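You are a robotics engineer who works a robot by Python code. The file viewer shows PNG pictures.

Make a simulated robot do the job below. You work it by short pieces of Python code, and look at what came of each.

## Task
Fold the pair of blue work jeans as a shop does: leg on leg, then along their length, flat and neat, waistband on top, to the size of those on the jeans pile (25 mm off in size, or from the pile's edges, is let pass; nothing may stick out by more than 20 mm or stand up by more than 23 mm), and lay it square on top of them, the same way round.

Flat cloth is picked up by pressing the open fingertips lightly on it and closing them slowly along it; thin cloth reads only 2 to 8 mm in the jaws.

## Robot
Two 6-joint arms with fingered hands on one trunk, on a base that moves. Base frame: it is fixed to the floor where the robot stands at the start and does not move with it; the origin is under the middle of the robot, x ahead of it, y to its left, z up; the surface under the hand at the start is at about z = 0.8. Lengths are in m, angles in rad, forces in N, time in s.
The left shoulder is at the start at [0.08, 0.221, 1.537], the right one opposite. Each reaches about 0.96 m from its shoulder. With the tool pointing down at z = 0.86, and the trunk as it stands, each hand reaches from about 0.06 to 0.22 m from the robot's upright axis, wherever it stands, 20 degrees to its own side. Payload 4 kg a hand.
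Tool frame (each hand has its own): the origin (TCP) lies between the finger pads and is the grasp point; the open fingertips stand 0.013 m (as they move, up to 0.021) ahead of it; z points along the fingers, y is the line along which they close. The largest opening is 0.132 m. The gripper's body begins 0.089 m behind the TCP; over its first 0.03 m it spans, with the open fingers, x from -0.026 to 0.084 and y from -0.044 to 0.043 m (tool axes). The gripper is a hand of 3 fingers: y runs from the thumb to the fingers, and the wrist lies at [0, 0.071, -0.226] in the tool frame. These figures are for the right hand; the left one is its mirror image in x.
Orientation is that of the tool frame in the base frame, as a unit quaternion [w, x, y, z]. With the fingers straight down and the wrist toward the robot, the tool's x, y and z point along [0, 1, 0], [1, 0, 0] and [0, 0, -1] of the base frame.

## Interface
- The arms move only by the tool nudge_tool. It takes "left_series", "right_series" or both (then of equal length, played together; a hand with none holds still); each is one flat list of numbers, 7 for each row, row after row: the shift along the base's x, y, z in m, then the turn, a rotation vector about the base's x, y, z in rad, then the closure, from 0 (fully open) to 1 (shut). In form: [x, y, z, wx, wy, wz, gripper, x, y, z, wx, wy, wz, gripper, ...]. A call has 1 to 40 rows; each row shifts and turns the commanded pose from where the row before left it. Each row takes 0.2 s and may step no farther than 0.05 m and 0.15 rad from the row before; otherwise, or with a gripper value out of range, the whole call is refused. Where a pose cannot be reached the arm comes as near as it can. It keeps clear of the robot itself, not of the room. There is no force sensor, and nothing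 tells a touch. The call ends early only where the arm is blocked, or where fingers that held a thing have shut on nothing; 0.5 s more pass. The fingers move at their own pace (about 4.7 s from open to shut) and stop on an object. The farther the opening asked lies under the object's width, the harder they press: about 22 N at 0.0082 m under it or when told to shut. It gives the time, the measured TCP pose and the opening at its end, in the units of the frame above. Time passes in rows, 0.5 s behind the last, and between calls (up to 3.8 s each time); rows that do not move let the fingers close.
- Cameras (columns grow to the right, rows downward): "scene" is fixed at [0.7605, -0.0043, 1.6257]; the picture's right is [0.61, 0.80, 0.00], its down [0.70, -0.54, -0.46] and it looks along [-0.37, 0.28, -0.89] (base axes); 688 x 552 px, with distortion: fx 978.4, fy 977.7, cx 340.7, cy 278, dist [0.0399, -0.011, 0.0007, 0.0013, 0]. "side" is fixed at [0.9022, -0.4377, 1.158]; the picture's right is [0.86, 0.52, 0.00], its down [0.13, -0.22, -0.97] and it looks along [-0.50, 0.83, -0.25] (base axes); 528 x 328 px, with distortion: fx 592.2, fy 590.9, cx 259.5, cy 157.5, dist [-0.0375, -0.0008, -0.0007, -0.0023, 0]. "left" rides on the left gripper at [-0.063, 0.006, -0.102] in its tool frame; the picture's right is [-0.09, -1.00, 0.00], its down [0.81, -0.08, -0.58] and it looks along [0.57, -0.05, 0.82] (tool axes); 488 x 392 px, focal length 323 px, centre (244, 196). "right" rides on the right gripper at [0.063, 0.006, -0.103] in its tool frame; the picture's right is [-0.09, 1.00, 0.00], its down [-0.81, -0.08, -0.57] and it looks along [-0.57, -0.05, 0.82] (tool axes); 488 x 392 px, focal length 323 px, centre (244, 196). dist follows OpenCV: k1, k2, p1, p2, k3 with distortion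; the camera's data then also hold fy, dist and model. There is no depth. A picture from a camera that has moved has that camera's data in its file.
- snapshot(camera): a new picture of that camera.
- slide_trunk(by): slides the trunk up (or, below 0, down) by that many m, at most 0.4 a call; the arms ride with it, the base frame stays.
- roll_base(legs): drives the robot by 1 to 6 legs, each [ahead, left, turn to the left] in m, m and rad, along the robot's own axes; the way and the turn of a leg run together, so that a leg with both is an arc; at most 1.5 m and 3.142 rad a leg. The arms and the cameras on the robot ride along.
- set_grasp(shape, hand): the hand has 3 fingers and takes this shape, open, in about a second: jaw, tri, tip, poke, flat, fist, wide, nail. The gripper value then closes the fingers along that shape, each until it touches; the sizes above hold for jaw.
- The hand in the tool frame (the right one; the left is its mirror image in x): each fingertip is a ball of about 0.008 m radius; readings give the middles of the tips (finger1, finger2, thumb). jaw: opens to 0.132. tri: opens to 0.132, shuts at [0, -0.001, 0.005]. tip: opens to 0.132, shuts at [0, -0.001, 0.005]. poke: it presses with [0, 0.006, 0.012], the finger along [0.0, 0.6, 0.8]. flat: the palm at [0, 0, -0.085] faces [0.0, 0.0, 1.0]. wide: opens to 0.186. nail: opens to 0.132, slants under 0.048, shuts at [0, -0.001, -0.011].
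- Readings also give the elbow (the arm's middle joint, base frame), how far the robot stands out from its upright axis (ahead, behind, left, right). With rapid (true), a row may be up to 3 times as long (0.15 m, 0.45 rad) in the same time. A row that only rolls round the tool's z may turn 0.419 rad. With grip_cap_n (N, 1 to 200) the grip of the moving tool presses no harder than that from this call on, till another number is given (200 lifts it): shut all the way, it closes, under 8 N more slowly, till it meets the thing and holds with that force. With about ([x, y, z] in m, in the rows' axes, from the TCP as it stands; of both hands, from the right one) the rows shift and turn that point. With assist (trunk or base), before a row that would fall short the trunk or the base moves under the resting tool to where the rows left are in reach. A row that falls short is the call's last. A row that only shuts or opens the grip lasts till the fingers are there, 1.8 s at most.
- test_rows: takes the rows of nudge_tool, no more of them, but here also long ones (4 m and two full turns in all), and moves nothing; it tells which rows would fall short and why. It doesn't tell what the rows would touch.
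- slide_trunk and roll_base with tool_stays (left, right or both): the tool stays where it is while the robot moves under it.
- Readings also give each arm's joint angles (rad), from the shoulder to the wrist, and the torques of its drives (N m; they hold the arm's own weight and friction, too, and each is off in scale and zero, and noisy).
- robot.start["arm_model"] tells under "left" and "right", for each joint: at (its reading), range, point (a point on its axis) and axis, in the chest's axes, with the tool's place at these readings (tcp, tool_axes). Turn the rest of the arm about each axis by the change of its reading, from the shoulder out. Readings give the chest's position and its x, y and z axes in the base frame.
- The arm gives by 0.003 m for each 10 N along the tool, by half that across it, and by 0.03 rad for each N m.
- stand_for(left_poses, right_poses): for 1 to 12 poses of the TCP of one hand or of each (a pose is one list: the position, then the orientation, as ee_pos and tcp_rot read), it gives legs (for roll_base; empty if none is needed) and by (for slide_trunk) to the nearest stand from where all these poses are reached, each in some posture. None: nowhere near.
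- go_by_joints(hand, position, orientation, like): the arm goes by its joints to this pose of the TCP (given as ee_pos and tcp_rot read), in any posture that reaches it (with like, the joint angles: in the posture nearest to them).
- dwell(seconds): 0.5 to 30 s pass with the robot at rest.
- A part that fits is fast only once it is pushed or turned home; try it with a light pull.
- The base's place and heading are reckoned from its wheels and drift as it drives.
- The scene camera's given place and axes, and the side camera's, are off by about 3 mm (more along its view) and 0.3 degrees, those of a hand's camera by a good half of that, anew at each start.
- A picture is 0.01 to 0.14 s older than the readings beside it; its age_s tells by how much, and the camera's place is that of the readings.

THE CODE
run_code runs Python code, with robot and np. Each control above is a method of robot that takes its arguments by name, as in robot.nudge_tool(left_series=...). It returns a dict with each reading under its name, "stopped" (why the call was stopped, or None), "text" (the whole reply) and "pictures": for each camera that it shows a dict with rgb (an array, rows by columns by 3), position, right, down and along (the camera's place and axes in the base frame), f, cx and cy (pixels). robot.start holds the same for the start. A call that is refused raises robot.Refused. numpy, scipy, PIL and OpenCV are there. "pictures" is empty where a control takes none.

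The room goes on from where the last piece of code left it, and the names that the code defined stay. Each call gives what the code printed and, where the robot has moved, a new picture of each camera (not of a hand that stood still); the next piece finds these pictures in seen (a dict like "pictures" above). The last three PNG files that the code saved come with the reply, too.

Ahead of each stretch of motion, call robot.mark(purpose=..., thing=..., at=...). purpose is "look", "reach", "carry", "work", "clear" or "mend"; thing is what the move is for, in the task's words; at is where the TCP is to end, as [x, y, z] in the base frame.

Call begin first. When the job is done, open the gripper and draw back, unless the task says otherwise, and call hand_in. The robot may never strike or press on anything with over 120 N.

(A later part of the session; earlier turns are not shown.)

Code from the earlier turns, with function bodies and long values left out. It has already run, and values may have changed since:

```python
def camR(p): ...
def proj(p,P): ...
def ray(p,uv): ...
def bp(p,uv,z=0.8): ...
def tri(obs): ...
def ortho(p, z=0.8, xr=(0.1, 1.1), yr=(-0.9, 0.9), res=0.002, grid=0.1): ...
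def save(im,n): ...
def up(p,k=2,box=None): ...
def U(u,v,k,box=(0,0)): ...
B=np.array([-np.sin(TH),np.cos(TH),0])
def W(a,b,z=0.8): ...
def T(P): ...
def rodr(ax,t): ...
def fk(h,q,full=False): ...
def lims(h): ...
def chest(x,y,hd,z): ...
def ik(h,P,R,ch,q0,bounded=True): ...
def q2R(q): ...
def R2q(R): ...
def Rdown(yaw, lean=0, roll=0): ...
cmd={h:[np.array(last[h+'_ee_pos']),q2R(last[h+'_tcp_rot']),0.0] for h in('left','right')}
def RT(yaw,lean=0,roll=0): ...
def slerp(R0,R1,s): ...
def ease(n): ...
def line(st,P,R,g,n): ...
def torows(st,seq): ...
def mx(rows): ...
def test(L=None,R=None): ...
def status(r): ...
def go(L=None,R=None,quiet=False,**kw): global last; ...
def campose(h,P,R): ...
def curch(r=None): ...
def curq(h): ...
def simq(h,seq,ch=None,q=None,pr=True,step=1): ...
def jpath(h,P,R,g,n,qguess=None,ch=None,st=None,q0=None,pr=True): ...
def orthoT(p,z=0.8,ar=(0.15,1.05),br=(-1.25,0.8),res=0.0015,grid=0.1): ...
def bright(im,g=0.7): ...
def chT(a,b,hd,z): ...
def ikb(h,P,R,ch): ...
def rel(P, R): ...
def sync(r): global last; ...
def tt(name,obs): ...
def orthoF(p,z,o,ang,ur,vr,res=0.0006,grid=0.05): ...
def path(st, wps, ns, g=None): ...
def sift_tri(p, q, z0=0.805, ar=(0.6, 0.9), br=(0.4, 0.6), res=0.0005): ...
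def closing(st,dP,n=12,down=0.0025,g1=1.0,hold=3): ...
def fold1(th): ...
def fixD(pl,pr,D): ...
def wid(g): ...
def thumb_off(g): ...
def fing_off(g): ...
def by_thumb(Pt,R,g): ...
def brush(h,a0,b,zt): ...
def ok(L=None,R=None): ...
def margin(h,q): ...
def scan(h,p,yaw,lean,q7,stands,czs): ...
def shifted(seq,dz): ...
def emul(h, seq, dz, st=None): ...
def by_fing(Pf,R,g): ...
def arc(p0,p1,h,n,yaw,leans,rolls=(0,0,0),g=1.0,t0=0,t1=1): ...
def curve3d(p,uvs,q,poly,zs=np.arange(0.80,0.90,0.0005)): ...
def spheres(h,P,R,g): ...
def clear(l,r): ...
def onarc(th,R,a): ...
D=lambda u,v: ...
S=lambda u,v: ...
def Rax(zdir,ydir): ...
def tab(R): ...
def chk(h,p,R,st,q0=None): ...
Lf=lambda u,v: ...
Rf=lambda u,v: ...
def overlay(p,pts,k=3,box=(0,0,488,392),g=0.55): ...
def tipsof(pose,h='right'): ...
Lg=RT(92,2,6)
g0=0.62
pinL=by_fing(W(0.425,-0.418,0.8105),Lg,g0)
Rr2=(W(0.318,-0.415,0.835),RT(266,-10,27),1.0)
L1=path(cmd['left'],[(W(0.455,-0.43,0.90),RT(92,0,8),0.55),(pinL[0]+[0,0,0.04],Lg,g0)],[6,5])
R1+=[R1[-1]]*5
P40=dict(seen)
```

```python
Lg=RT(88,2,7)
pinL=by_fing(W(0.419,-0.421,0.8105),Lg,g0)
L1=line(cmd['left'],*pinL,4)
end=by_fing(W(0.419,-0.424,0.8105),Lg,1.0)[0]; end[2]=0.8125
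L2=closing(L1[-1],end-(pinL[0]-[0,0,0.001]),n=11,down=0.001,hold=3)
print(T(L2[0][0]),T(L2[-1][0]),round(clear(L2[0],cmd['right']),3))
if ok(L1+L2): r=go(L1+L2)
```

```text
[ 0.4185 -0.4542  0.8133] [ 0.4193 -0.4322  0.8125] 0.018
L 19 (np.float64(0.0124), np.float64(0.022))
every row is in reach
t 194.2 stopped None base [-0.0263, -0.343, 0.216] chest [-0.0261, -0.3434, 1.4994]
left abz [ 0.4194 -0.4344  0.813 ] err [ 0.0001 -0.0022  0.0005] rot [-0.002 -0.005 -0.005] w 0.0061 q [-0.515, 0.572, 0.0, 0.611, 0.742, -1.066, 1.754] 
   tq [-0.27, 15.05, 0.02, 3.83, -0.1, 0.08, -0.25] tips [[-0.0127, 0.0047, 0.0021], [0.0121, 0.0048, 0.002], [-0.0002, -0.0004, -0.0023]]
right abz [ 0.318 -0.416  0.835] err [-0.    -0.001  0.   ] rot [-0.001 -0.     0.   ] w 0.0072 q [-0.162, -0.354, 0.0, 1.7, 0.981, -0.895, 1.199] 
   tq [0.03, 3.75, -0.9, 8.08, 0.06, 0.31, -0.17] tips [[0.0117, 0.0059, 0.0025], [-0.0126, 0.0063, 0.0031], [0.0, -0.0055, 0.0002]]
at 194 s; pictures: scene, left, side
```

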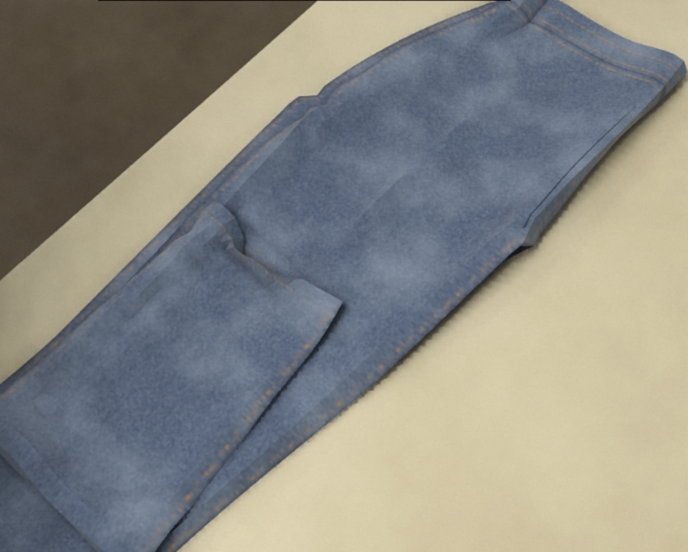

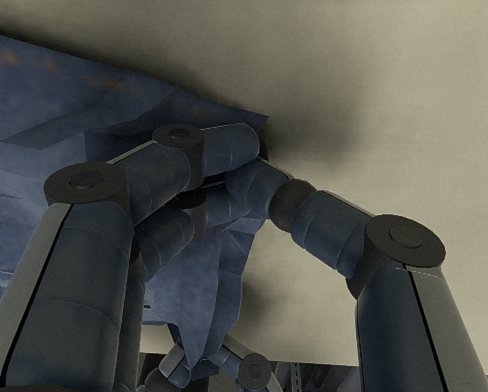

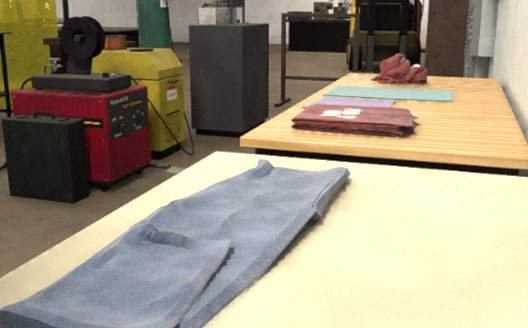

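```python
P41=dict(seen)
save(bright(up(P41['left'],4,(100,70,380,392)),0.5),'l.png')
print(T(bp(P41['left'],[(268,118)],0.805)[0]))
```

```text
[ 0.4391 -0.4411  0.805 ]
at 194 s; pictures: l.png
```

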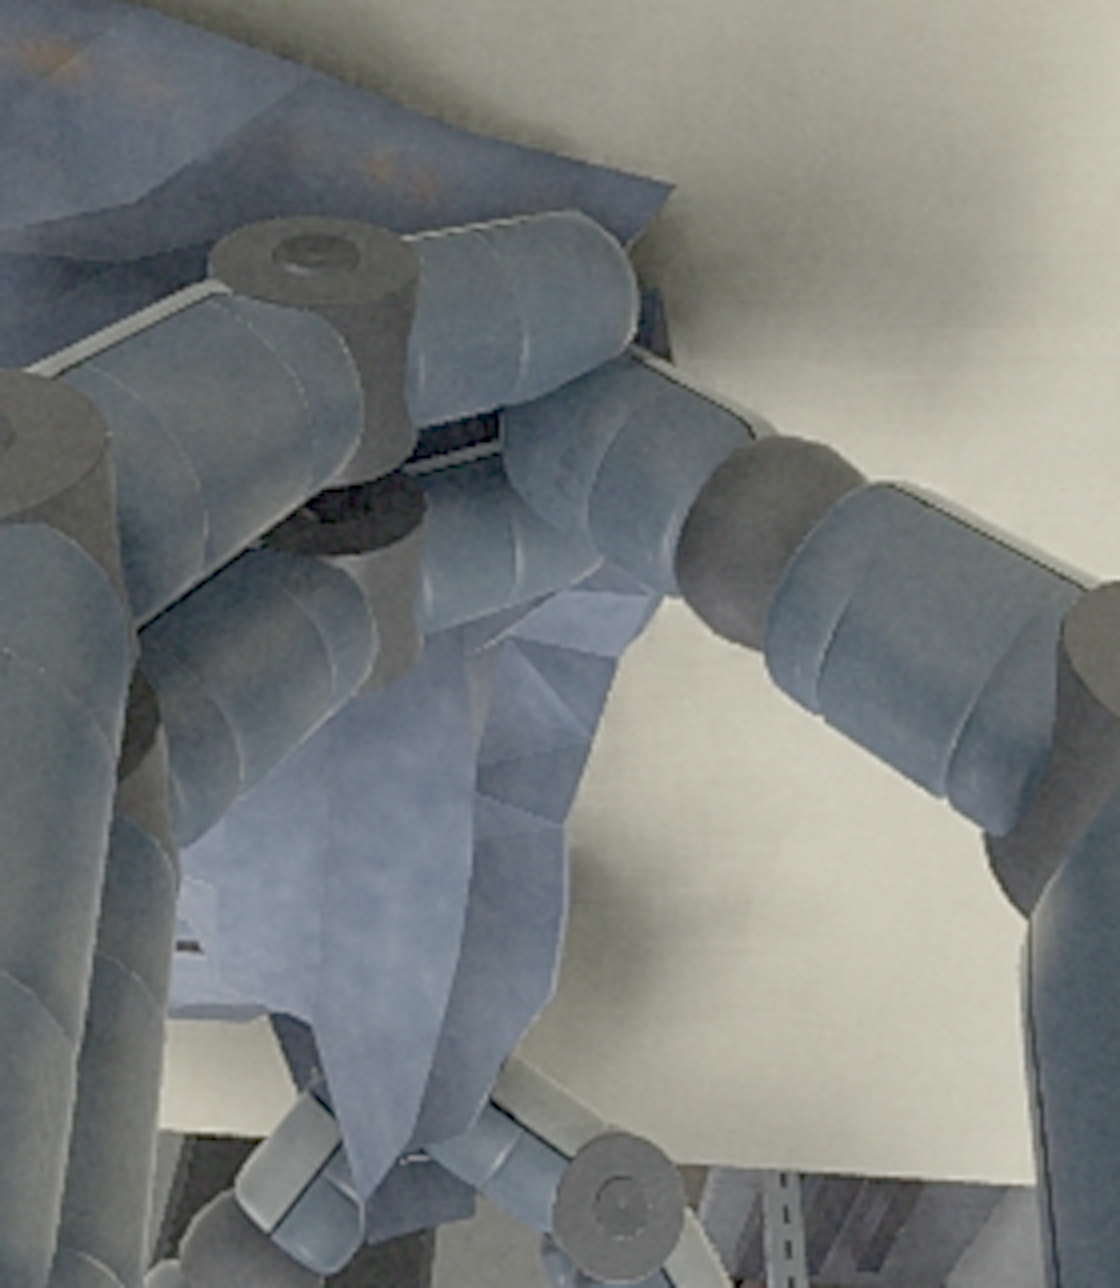

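```python
g0=0.56
pinL=by_fing(W(0.428,-0.389,0.8108),Lg,g0); print(T(pinL[0]),T(pinL[0]+Lg@thumb_off(g0)))
st=cmd['left']
L1=[(st[0]+[0,0,0.006],Lg,0.92),(st[0]+[0,0,0.016],Lg,0.83)]
L1+=path(L1[-1],[(pinL[0]+[0,0,0.02],Lg,g0),(pinL[0],Lg,g0)],[7,3])
end=by_fing(W(0.428,-0.391,0.8105),Lg,1.0)[0]; end[2]=0.8135
L2=closing(L1[-1],end-(pinL[0]-[0,0,0.001]),n=14,down=0.001,hold=3)
print(T(L2[0][0]),T(L2[-1][0]),round(clear(L2[0],cmd['right']),3))
if ok(L1+L2):
    robot.mark(purpose='mend',thing='inner hem corner of the jeans leg',at=list(L2[-1][0]))
    r=go(L1+L2)
```

```text
[ 0.4273 -0.4261  0.8145] [ 0.4255 -0.4639  0.8092]
[ 0.4273 -0.4261  0.8135] [ 0.4283 -0.3992  0.8135] 0.026
L 30 (np.float64(0.01), np.float64(0.0))
every row is in reach
t 201.0 stopped None base [-0.0263, -0.343, 0.216] chest [-0.0259, -0.3434, 1.4994]
left abz [ 0.4294 -0.4019  0.8143] err [ 0.0011 -0.0027  0.0008] rot [-0.002 -0.005 -0.005] w 0.0122 q [-0.452, 0.532, 0.0, 0.684, 0.728, -1.131, 1.731] 
   tq [0.19, 14.19, -0.12, 4.16, -0.22, -0.11, -0.17] tips [[-0.0117, 0.0073, 0.0018], [0.0127, 0.0087, 0.003], [0.0004, -0.0067, 0.0]]
right abz [ 0.3181 -0.4161  0.8349] err [ 0.0001 -0.0011 -0.0001] rot [-0.001 -0.     0.   ] w 0.0072 q [-0.162, -0.354, 0.0, 1.702, 0.981, -0.897, 1.199] 
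   tq [-0.09, 3.35, 0.04, 7.79, 0.27, 0.12, -0.19] tips [[0.0117, 0.0059, 0.0025], [-0.0126, 0.0063, 0.0031], [0.0, -0.0055, 0.0002]]
at 201 s; pictures: scene, left, side
```

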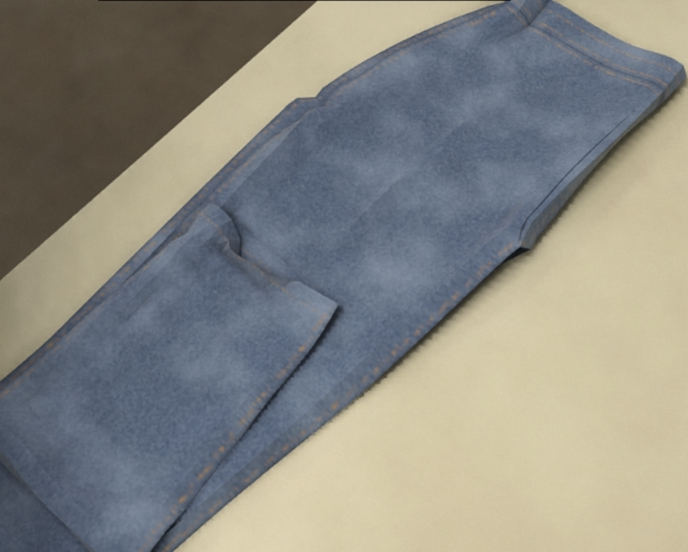

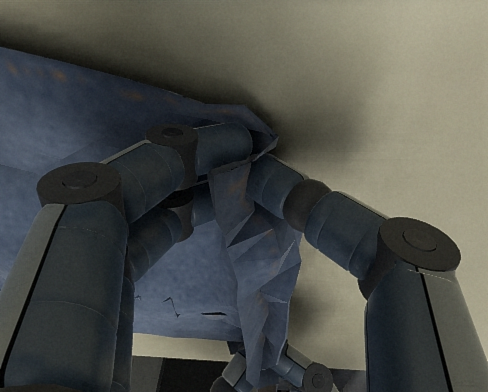

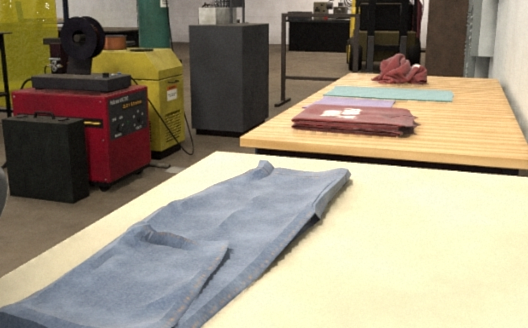

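```python
P42=dict(seen)
save(orthoT(P42['scene'],0.812,(0.25,0.65),(-0.25,0.65),0.0008,0.05),'s.png')
def arcpts(a0,a1,R,th0,th1,n,c=(-0.172,0.808)):
    out=[]
    for s in ease(n):
        th=np.radians(th0+(th1-th0)*s); out.append((W(a0+(a1-a0)*s,c[0]+R*np.cos(th),c[1]+R*np.sin(th)),s))
    return out
n=14
L1=[(p,slerp(cmd['left'][1],RT(90,-5,8),s),1.0) for p,s in arcpts(0.428,0.468,0.226,178.5,135,n)]
R1=[(p,slerp(cmd['right'][1],RT(268,-5,22),s),1.0) for p,s in arcpts(0.318,0.342,0.242,173.6,135,n)]
simq('left',L1,step=7); simq('right',R1,step=7); print([round(clear(x,y),3) for x,y in zip(L1,R1)][::3])
if ok(L1,R1):
    robot.mark(purpose='work',thing='hem of the jeans leg',at=list(L1[-1][0]))
    r=go(L1,R1)
```

```text
0 [-0.44  0.52  0.72  0.72 -1.16  1.75] 0.0000
7 [-0.35  0.45  1.1   0.74 -1.43  1.89] 0.0000
13 [-0.25  0.44  1.26  0.79 -1.6   1.93] 0.0000
0 [-0.18 -0.35  1.72  0.95 -0.9   1.25] 0.0000
7 [-0.29 -0.3   1.96  0.71 -1.08  1.63] 0.0000
13 [-0.41 -0.2   2.05  0.57 -1.21  1.87] 0.0000
[np.float64(0.036), np.float64(0.037), np.float64(0.038), np.float64(0.04), np.float64(0.042)]
L 14 (np.float64(0.0161), np.float64(0.012))
R 14 (np.float64(0.0151), np.float64(0.012))
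every row is in reach
t 204.7 stopped None base [-0.0263, -0.3429, 0.216] chest [-0.025, -0.3422, 1.4993]
left abz [ 0.4676 -0.3324  0.9665] err [-0.0004 -0.0006 -0.0013] rot [ 0.005  0.001 -0.006] w 0.0101 q [-0.258, 0.431, 0.0, 1.279, 0.785, -1.595, 1.936] 
   tq [0.63, 18.31, 0.04, 7.58, 0.2, 0.73, -0.46] tips [[-0.0124, 0.0071, 0.0024], [0.0121, 0.0082, 0.0031], [0.0004, -0.0067, 0.0]]
right abz [ 0.3433 -0.3436  0.9785] err [ 0.0013 -0.0005 -0.0006] rot [-0.     0.002  0.003] w 0.0072 q [-0.412, -0.208, 0.0, 2.056, 0.579, -1.201, 1.861] 
   tq [-0.63, 6.93, -0.34, 7.29, 0.52, -0.21, 0.07] tips [[0.0117, 0.0059, 0.0025], [-0.0126, 0.0063, 0.0031], [0.0, -0.0055, 0.0002]]
at 205 s; pictures: scene, right, left, side, s.png
```

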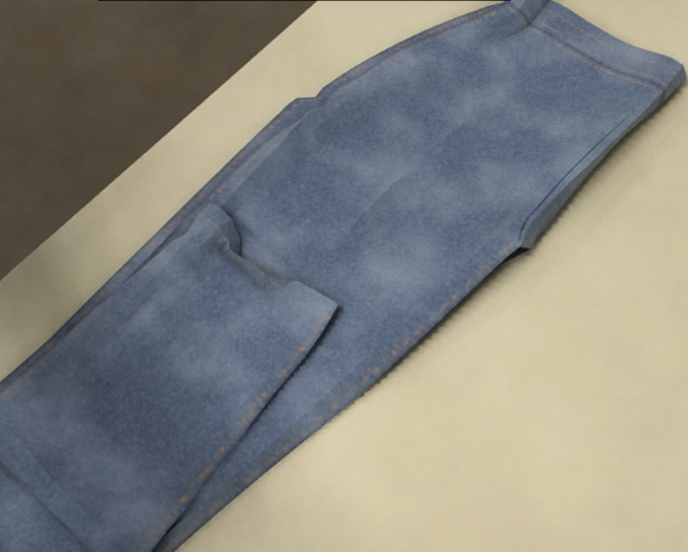

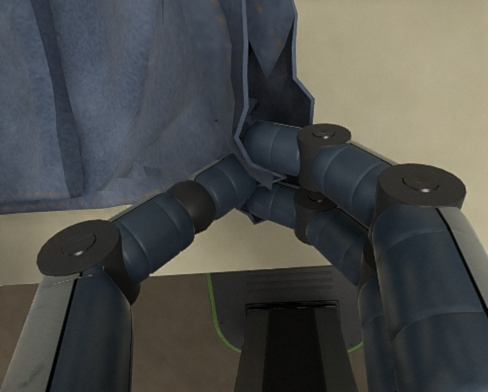

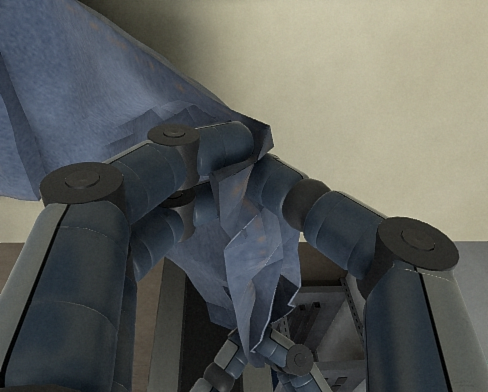

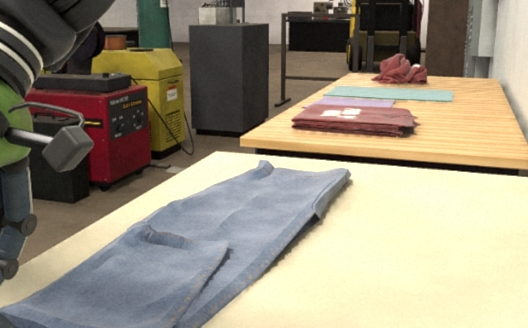

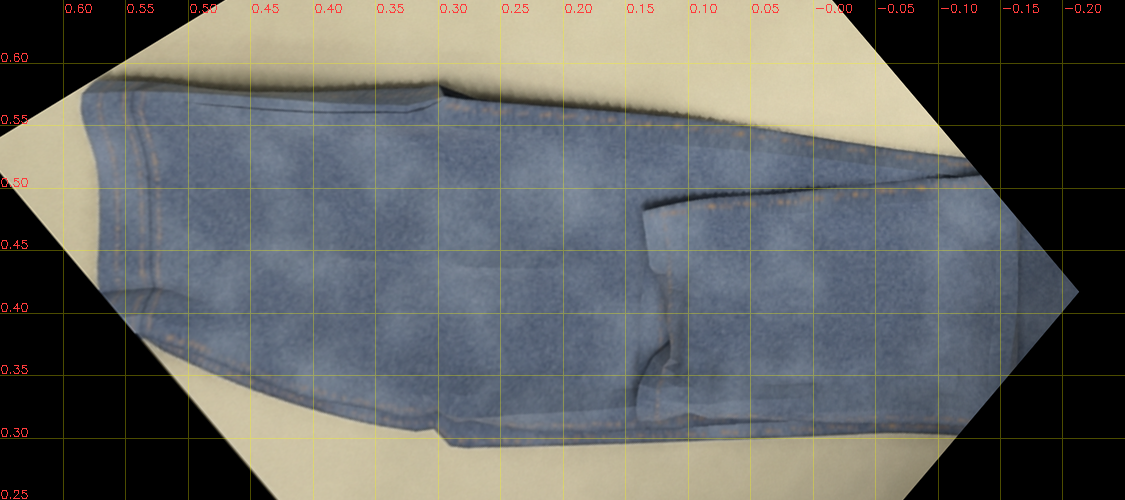

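```python
P43=dict(seen)
robot.mark(purpose='work',thing='hem of the jeans leg',at=list(cmd['left'][0]+0.3*B))
r=robot.roll_base(legs=[[0.0,0.30,0.0]]); sync(r); status(r); print(r['stopped'])
print(T(np.r_[r['robot x, y, heading'][:2],0]))
```

```text
t 207.0 stopped None base [-0.0939, -0.0562, 0.222] chest [-0.0879, -0.0568, 1.4993]
left abz [ 0.467  -0.0364  0.9668] err [0. 0. 0.] rot [0. 0. 0.] w 0.0101 q [-0.258, 0.431, 0.0, 1.281, 0.785, -1.597, 1.936] 
   tq [1.08, 17.11, -0.07, 7.43, 0.06, 0.65, -0.49] tips [[-0.0124, 0.0071, 0.0024], [0.0121, 0.0082, 0.0031], [0.0002, -0.0057, 0.0005]]
right abz [ 0.3427 -0.0482  0.9785] err [0. 0. 0.] rot [0. 0. 0.] w 0.0072 q [-0.412, -0.208, 0.0, 2.056, 0.579, -1.201, 1.861] 
   tq [0.26, 6.41, -0.94, 7.85, 0.47, -0.04, 0.04] tips [[0.0117, 0.0059, 0.0025], [-0.0126, 0.0063, 0.0031], [0.0, -0.0055, 0.0002]]
None
[-0.1037 -0.0349  0.    ]
at 207 s; pictures: scene, right, left, side
```

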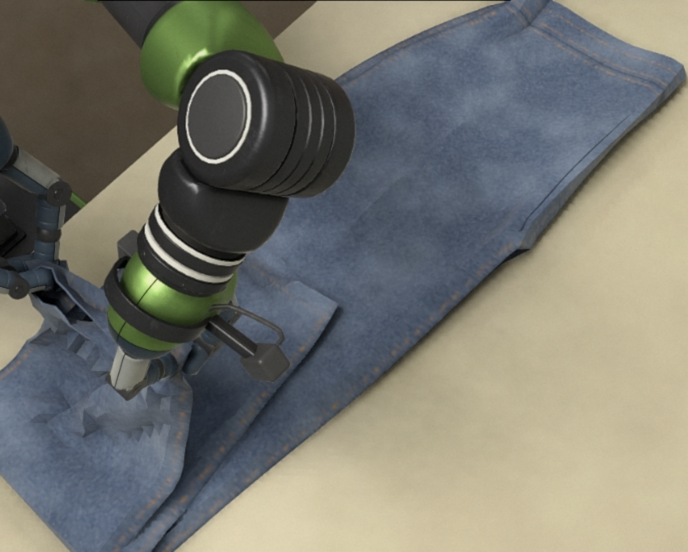

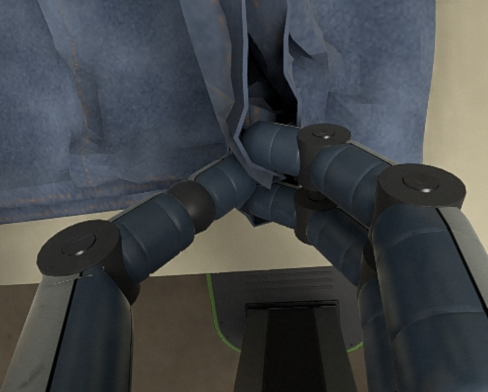

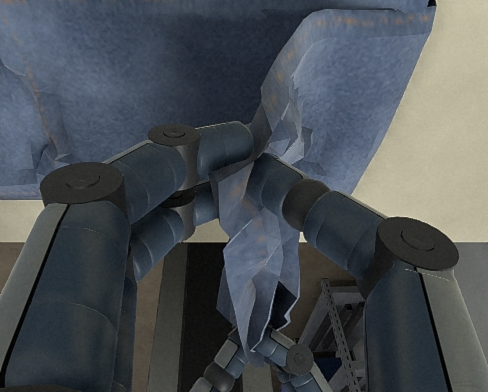

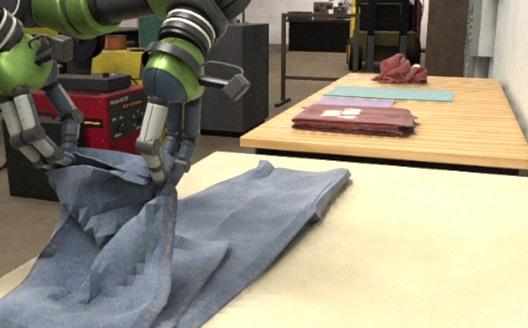

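```python
P44=dict(seen)
save(bright(up(P44['side'],5,(0,130,260,328))),'d.png')
save(bright(up(P44['scene'],4,(0,240,300,552))),'s.png')
save(bright(np.hstack([up(P44['left'],2),up(P44['right'],2)]),0.6),'h.png')
```

```text
at 207 s; pictures: d.png, s.png, h.png
```

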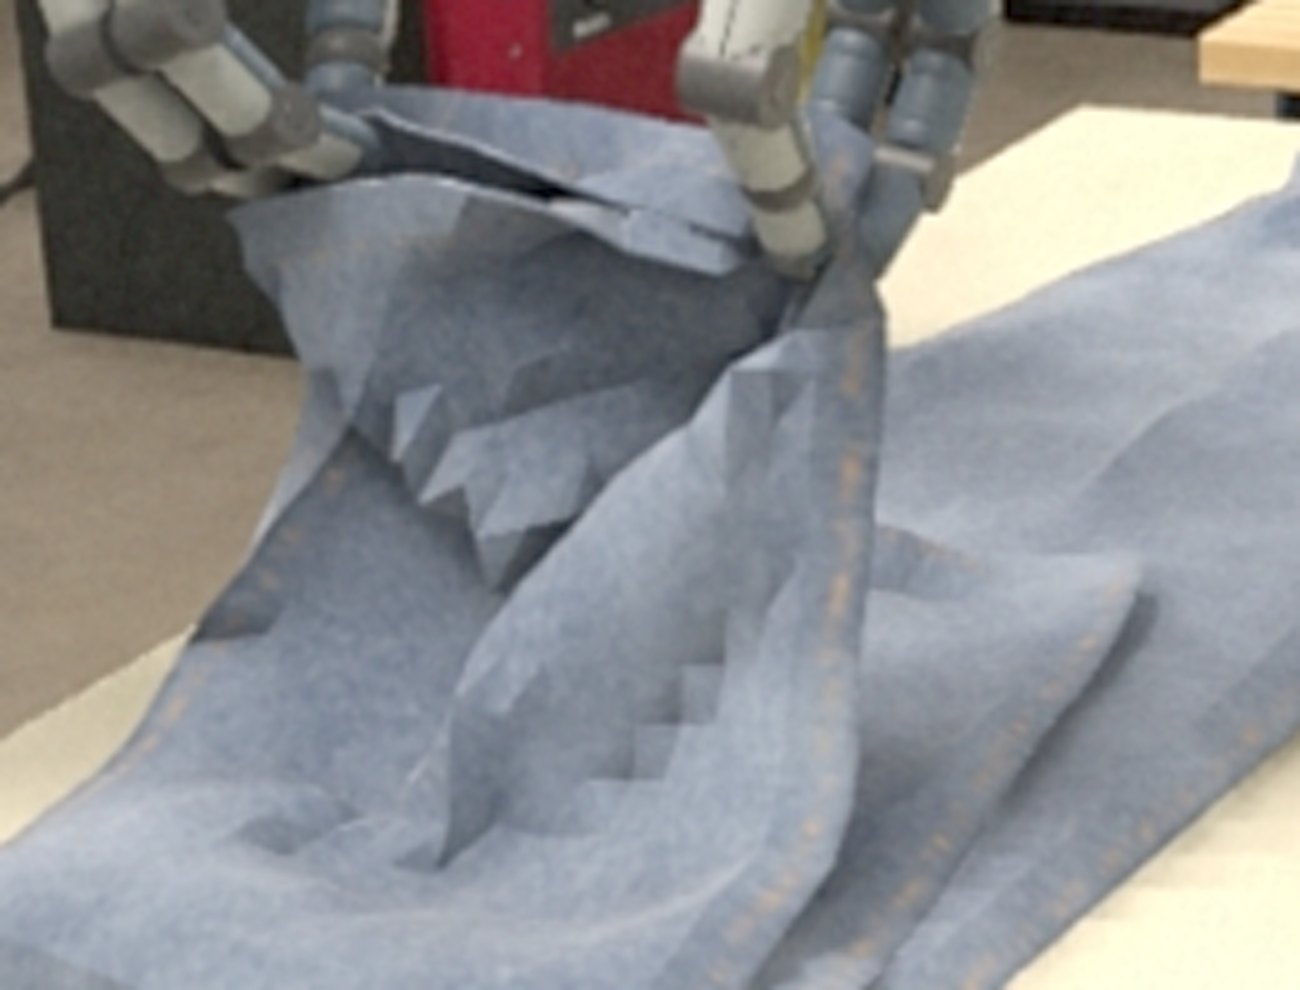

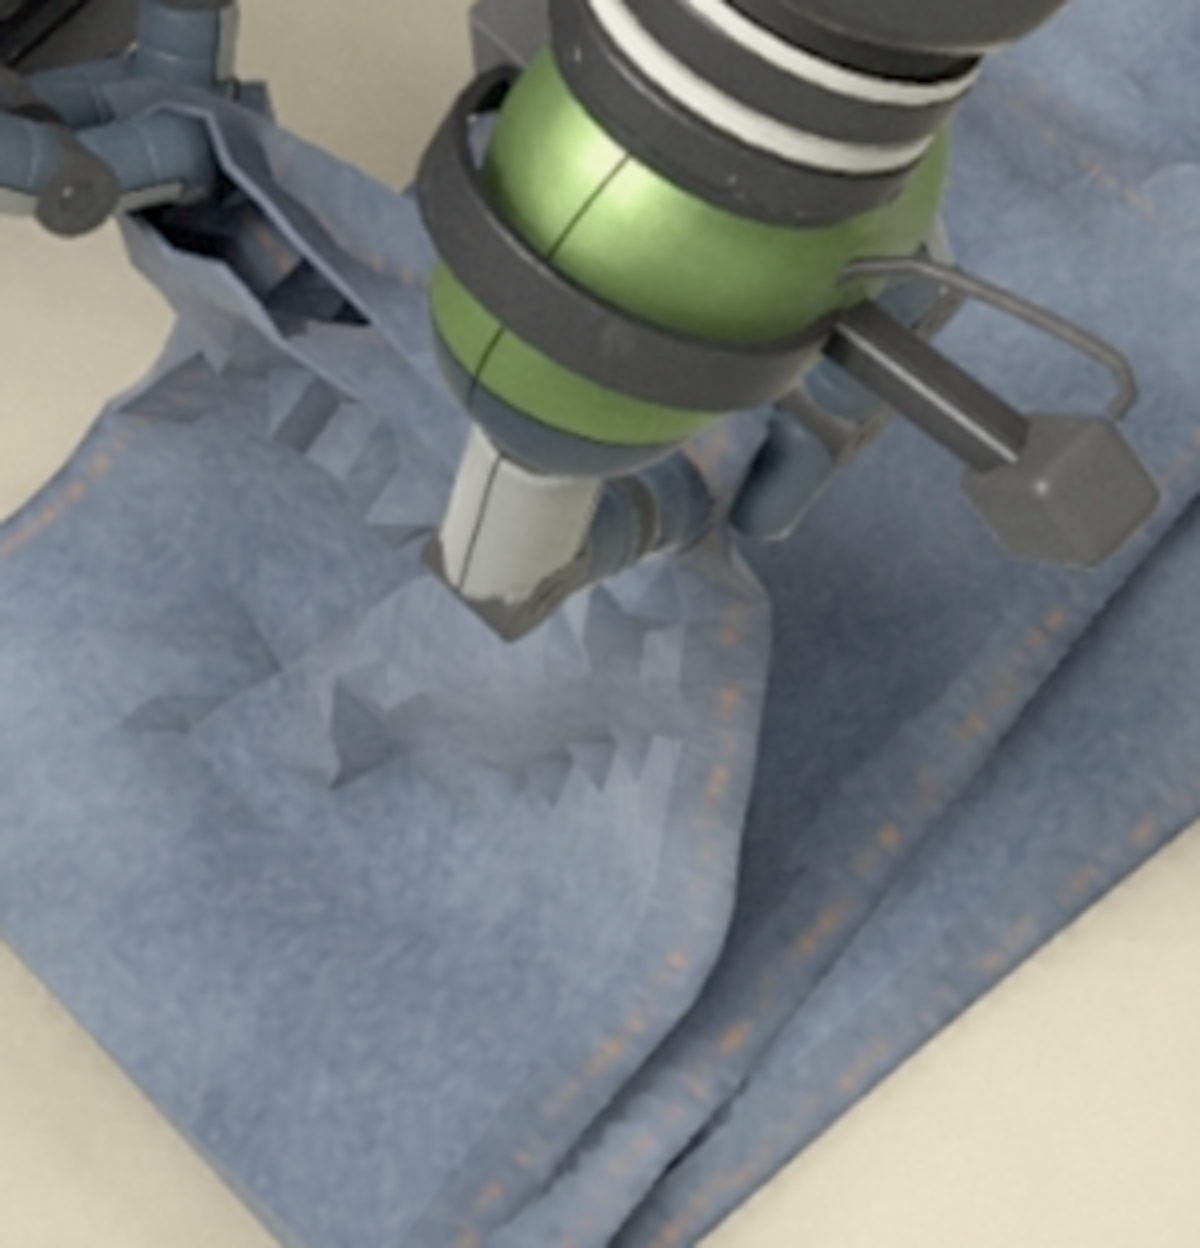

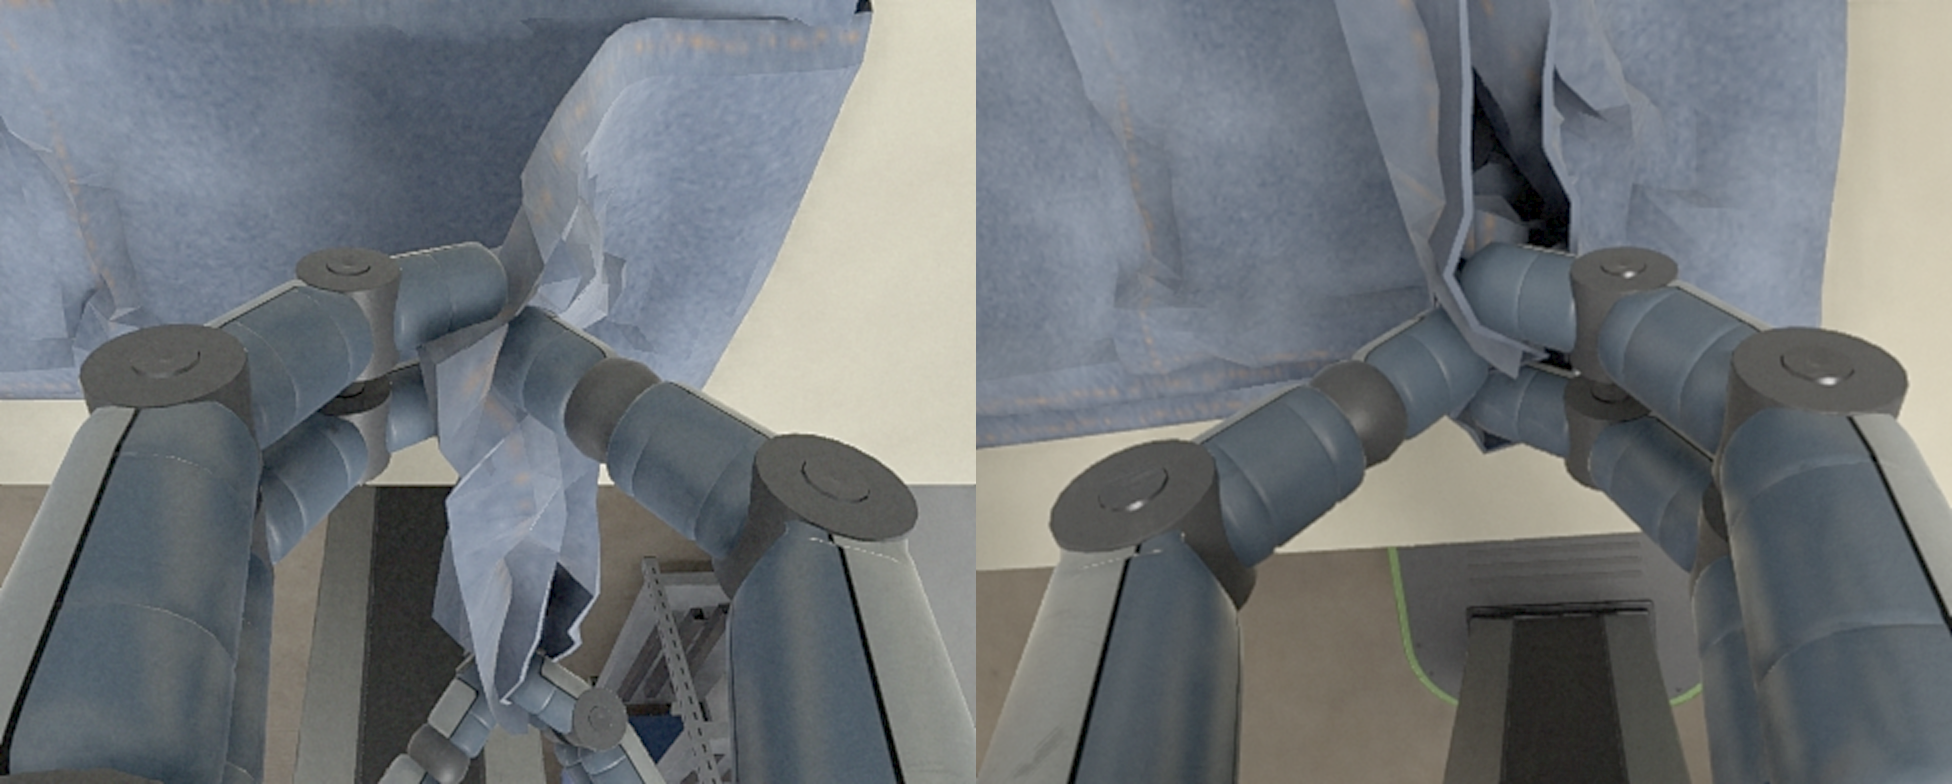

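```python
d,s,l,r_=P44['side'],P44['scene'],P44['left'],P44['right']
D=lambda u,v:U(u,v,5,(0,130)); S=lambda u,v:U(u,v,4,(0,240)); Lf=lambda u,v:U(u,v,2)
zs=np.arange(0.80,1.0,0.0005)
print(curve3d(l,[Lf(*x) for x in [(865,45),(760,45),(660,42),(625,45),(590,95),(560,155),(540,215)]],d,[D(*x) for x in [(640,1080),(730,950),(775,895),(815,825),(830,660),(842,580),(852,470),(855,360)]],zs))
a=orthoT(l,0.82,(0.25,0.56),(-0.25,0.2),0.0006,0.05); b=orthoT(r_,0.82,(0.25,0.56),(-0.25,0.2),0.0006,0.05); c=orthoT(s,0.82,(0.25,0.56),(-0.25,0.2),0.0006,0.05)
save(bright(np.vstack([np.hstack([a,b]),np.hstack([c,c*0])]),0.65),'o.png')
```

```text
[[ 0.5143 -0.1046  0.9315  0.1558  0.0065]
 [ 0.5071 -0.0964  0.907   0.0634  0.016 ]
 [ 0.487  -0.1002  0.8285  0.1136  0.0175]
 [ 0.4854 -0.0885  0.8295  0.0625  0.0205]
 [ 0.4899 -0.0638  0.8945  0.0723  0.0095]
 [ 0.488  -0.0518  0.927   0.1471  0.0065]
 [ 0.4813 -0.0467  0.941   4.5263  0.0065]]
at 207 s; pictures: o.png
```

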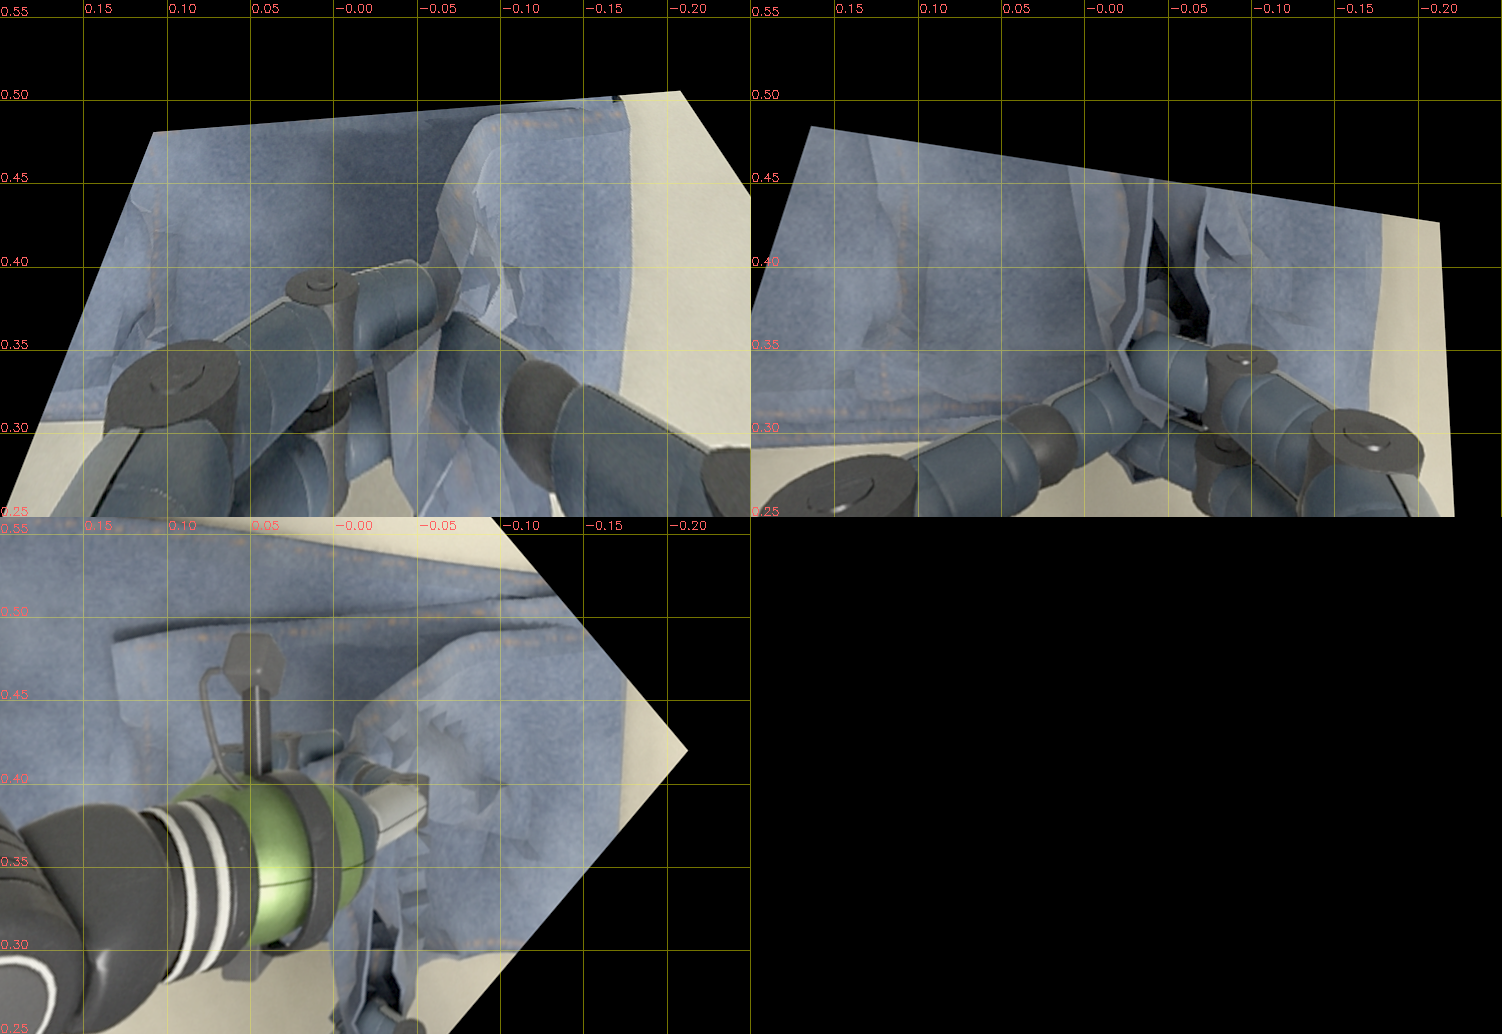

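```python
L1=path(cmd['left'],[(W(0.467,0.020,0.915),RT(90,-18,8),1.0),(W(0.466,0.048,0.843),RT(90,-30,8),1.0)],[6,7])
R1=path(cmd['right'],[(W(0.340,0.024,0.922),RT(268,12,21),1.0),(W(0.337,0.058,0.845),RT(268,25,20),1.0)],[6,7])
simq('left',L1,step=6); simq('right',R1,step=6); print([round(clear(x,y),3) for x,y in zip(L1,R1)][::3])
if ok(L1,R1):
    robot.mark(purpose='work',thing='hem of the jeans leg',at=list(L1[-1][0]))
    r=go(L1,R1)
```

```text
0 [-0.22  0.43  1.25  0.83 -1.6   1.89] 0.0000
6 [-0.04  0.42  1.03  1.05 -1.59  1.57] 0.0000
12 [ 0.06  0.71  0.21  1.19 -1.51  1.03] 0.0002
0 [-0.48 -0.17  2.01  0.49 -1.19  1.93] 0.0000
6 [-0.77  0.02  1.69  0.13 -1.17  2.19] 0.0000
12 [-0.88  0.19  1.29 -0.04 -1.09  2.31] 0.0000
[np.float64(0.038), np.float64(0.034), np.float64(0.031), np.float64(0.03), np.float64(0.029)]
L 13 (np.float64(0.0141), np.float64(0.039))
R 13 (np.float64(0.0174), np.float64(0.05))
every row is in reach
t 210.1 stopped None base [-0.094, -0.0559, 0.224] chest [-0.0882, -0.0515, 1.4993]
left abz [0.4659 0.0523 0.8416] err [-0.0001  0.0043 -0.0014] rot [-0.002 -0.001 -0.   ] w 0.0101 q [0.063, 0.634, 0.0, 0.361, 1.187, -1.532, 1.094] 
   tq [-0.34, 19.4, -0.09, 6.48, 1.16, 0.4, -0.59] tips [[-0.0124, 0.0071, 0.0024], [0.0113, 0.0091, 0.0031], [0.0002, -0.0057, 0.0005]]
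right abz [0.3387 0.0619 0.8455] err [0.0017 0.0039 0.0005] rot [ 0.001 -0.001 -0.003] w 0.0065 q [-0.881, 0.182, 0.0, 1.299, -0.049, -1.087, 2.318] 
   tq [-1.59, 15.06, -0.28, 6.2, 0.47, -0.42, 0.14] tips [[0.0117, 0.007, 0.0038], [-0.0126, 0.0063, 0.0031], [0.0, -0.0055, 0.0002]]
at 210 s; pictures: scene, right, left, side
```

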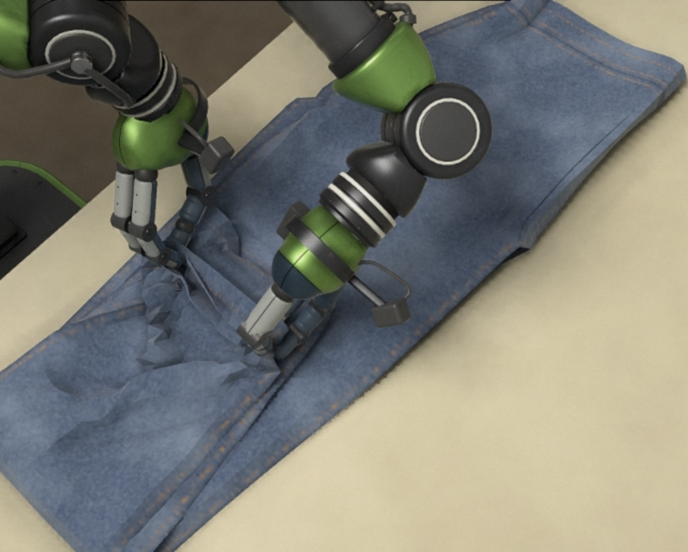

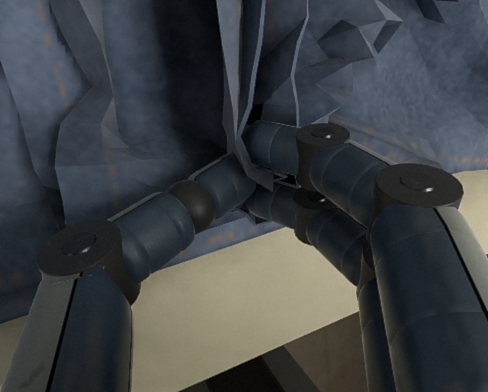

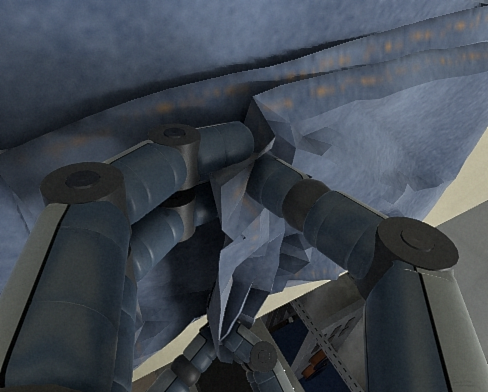

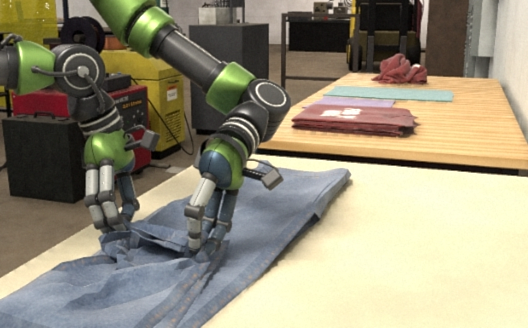

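```python
P45=dict(seen)
save(bright(up(P45['side'],5,(0,180,260,328))),'d.png')
save(bright(up(P45['scene'],4,(0,200,350,552))),'s.png')
save(bright(orthoT(P45['scene'],0.825,(0.25,0.56),(-0.25,0.2),0.0004,0.05)),'o.png')
```

```text
at 210 s; pictures: d.png, s.png, o.png
```

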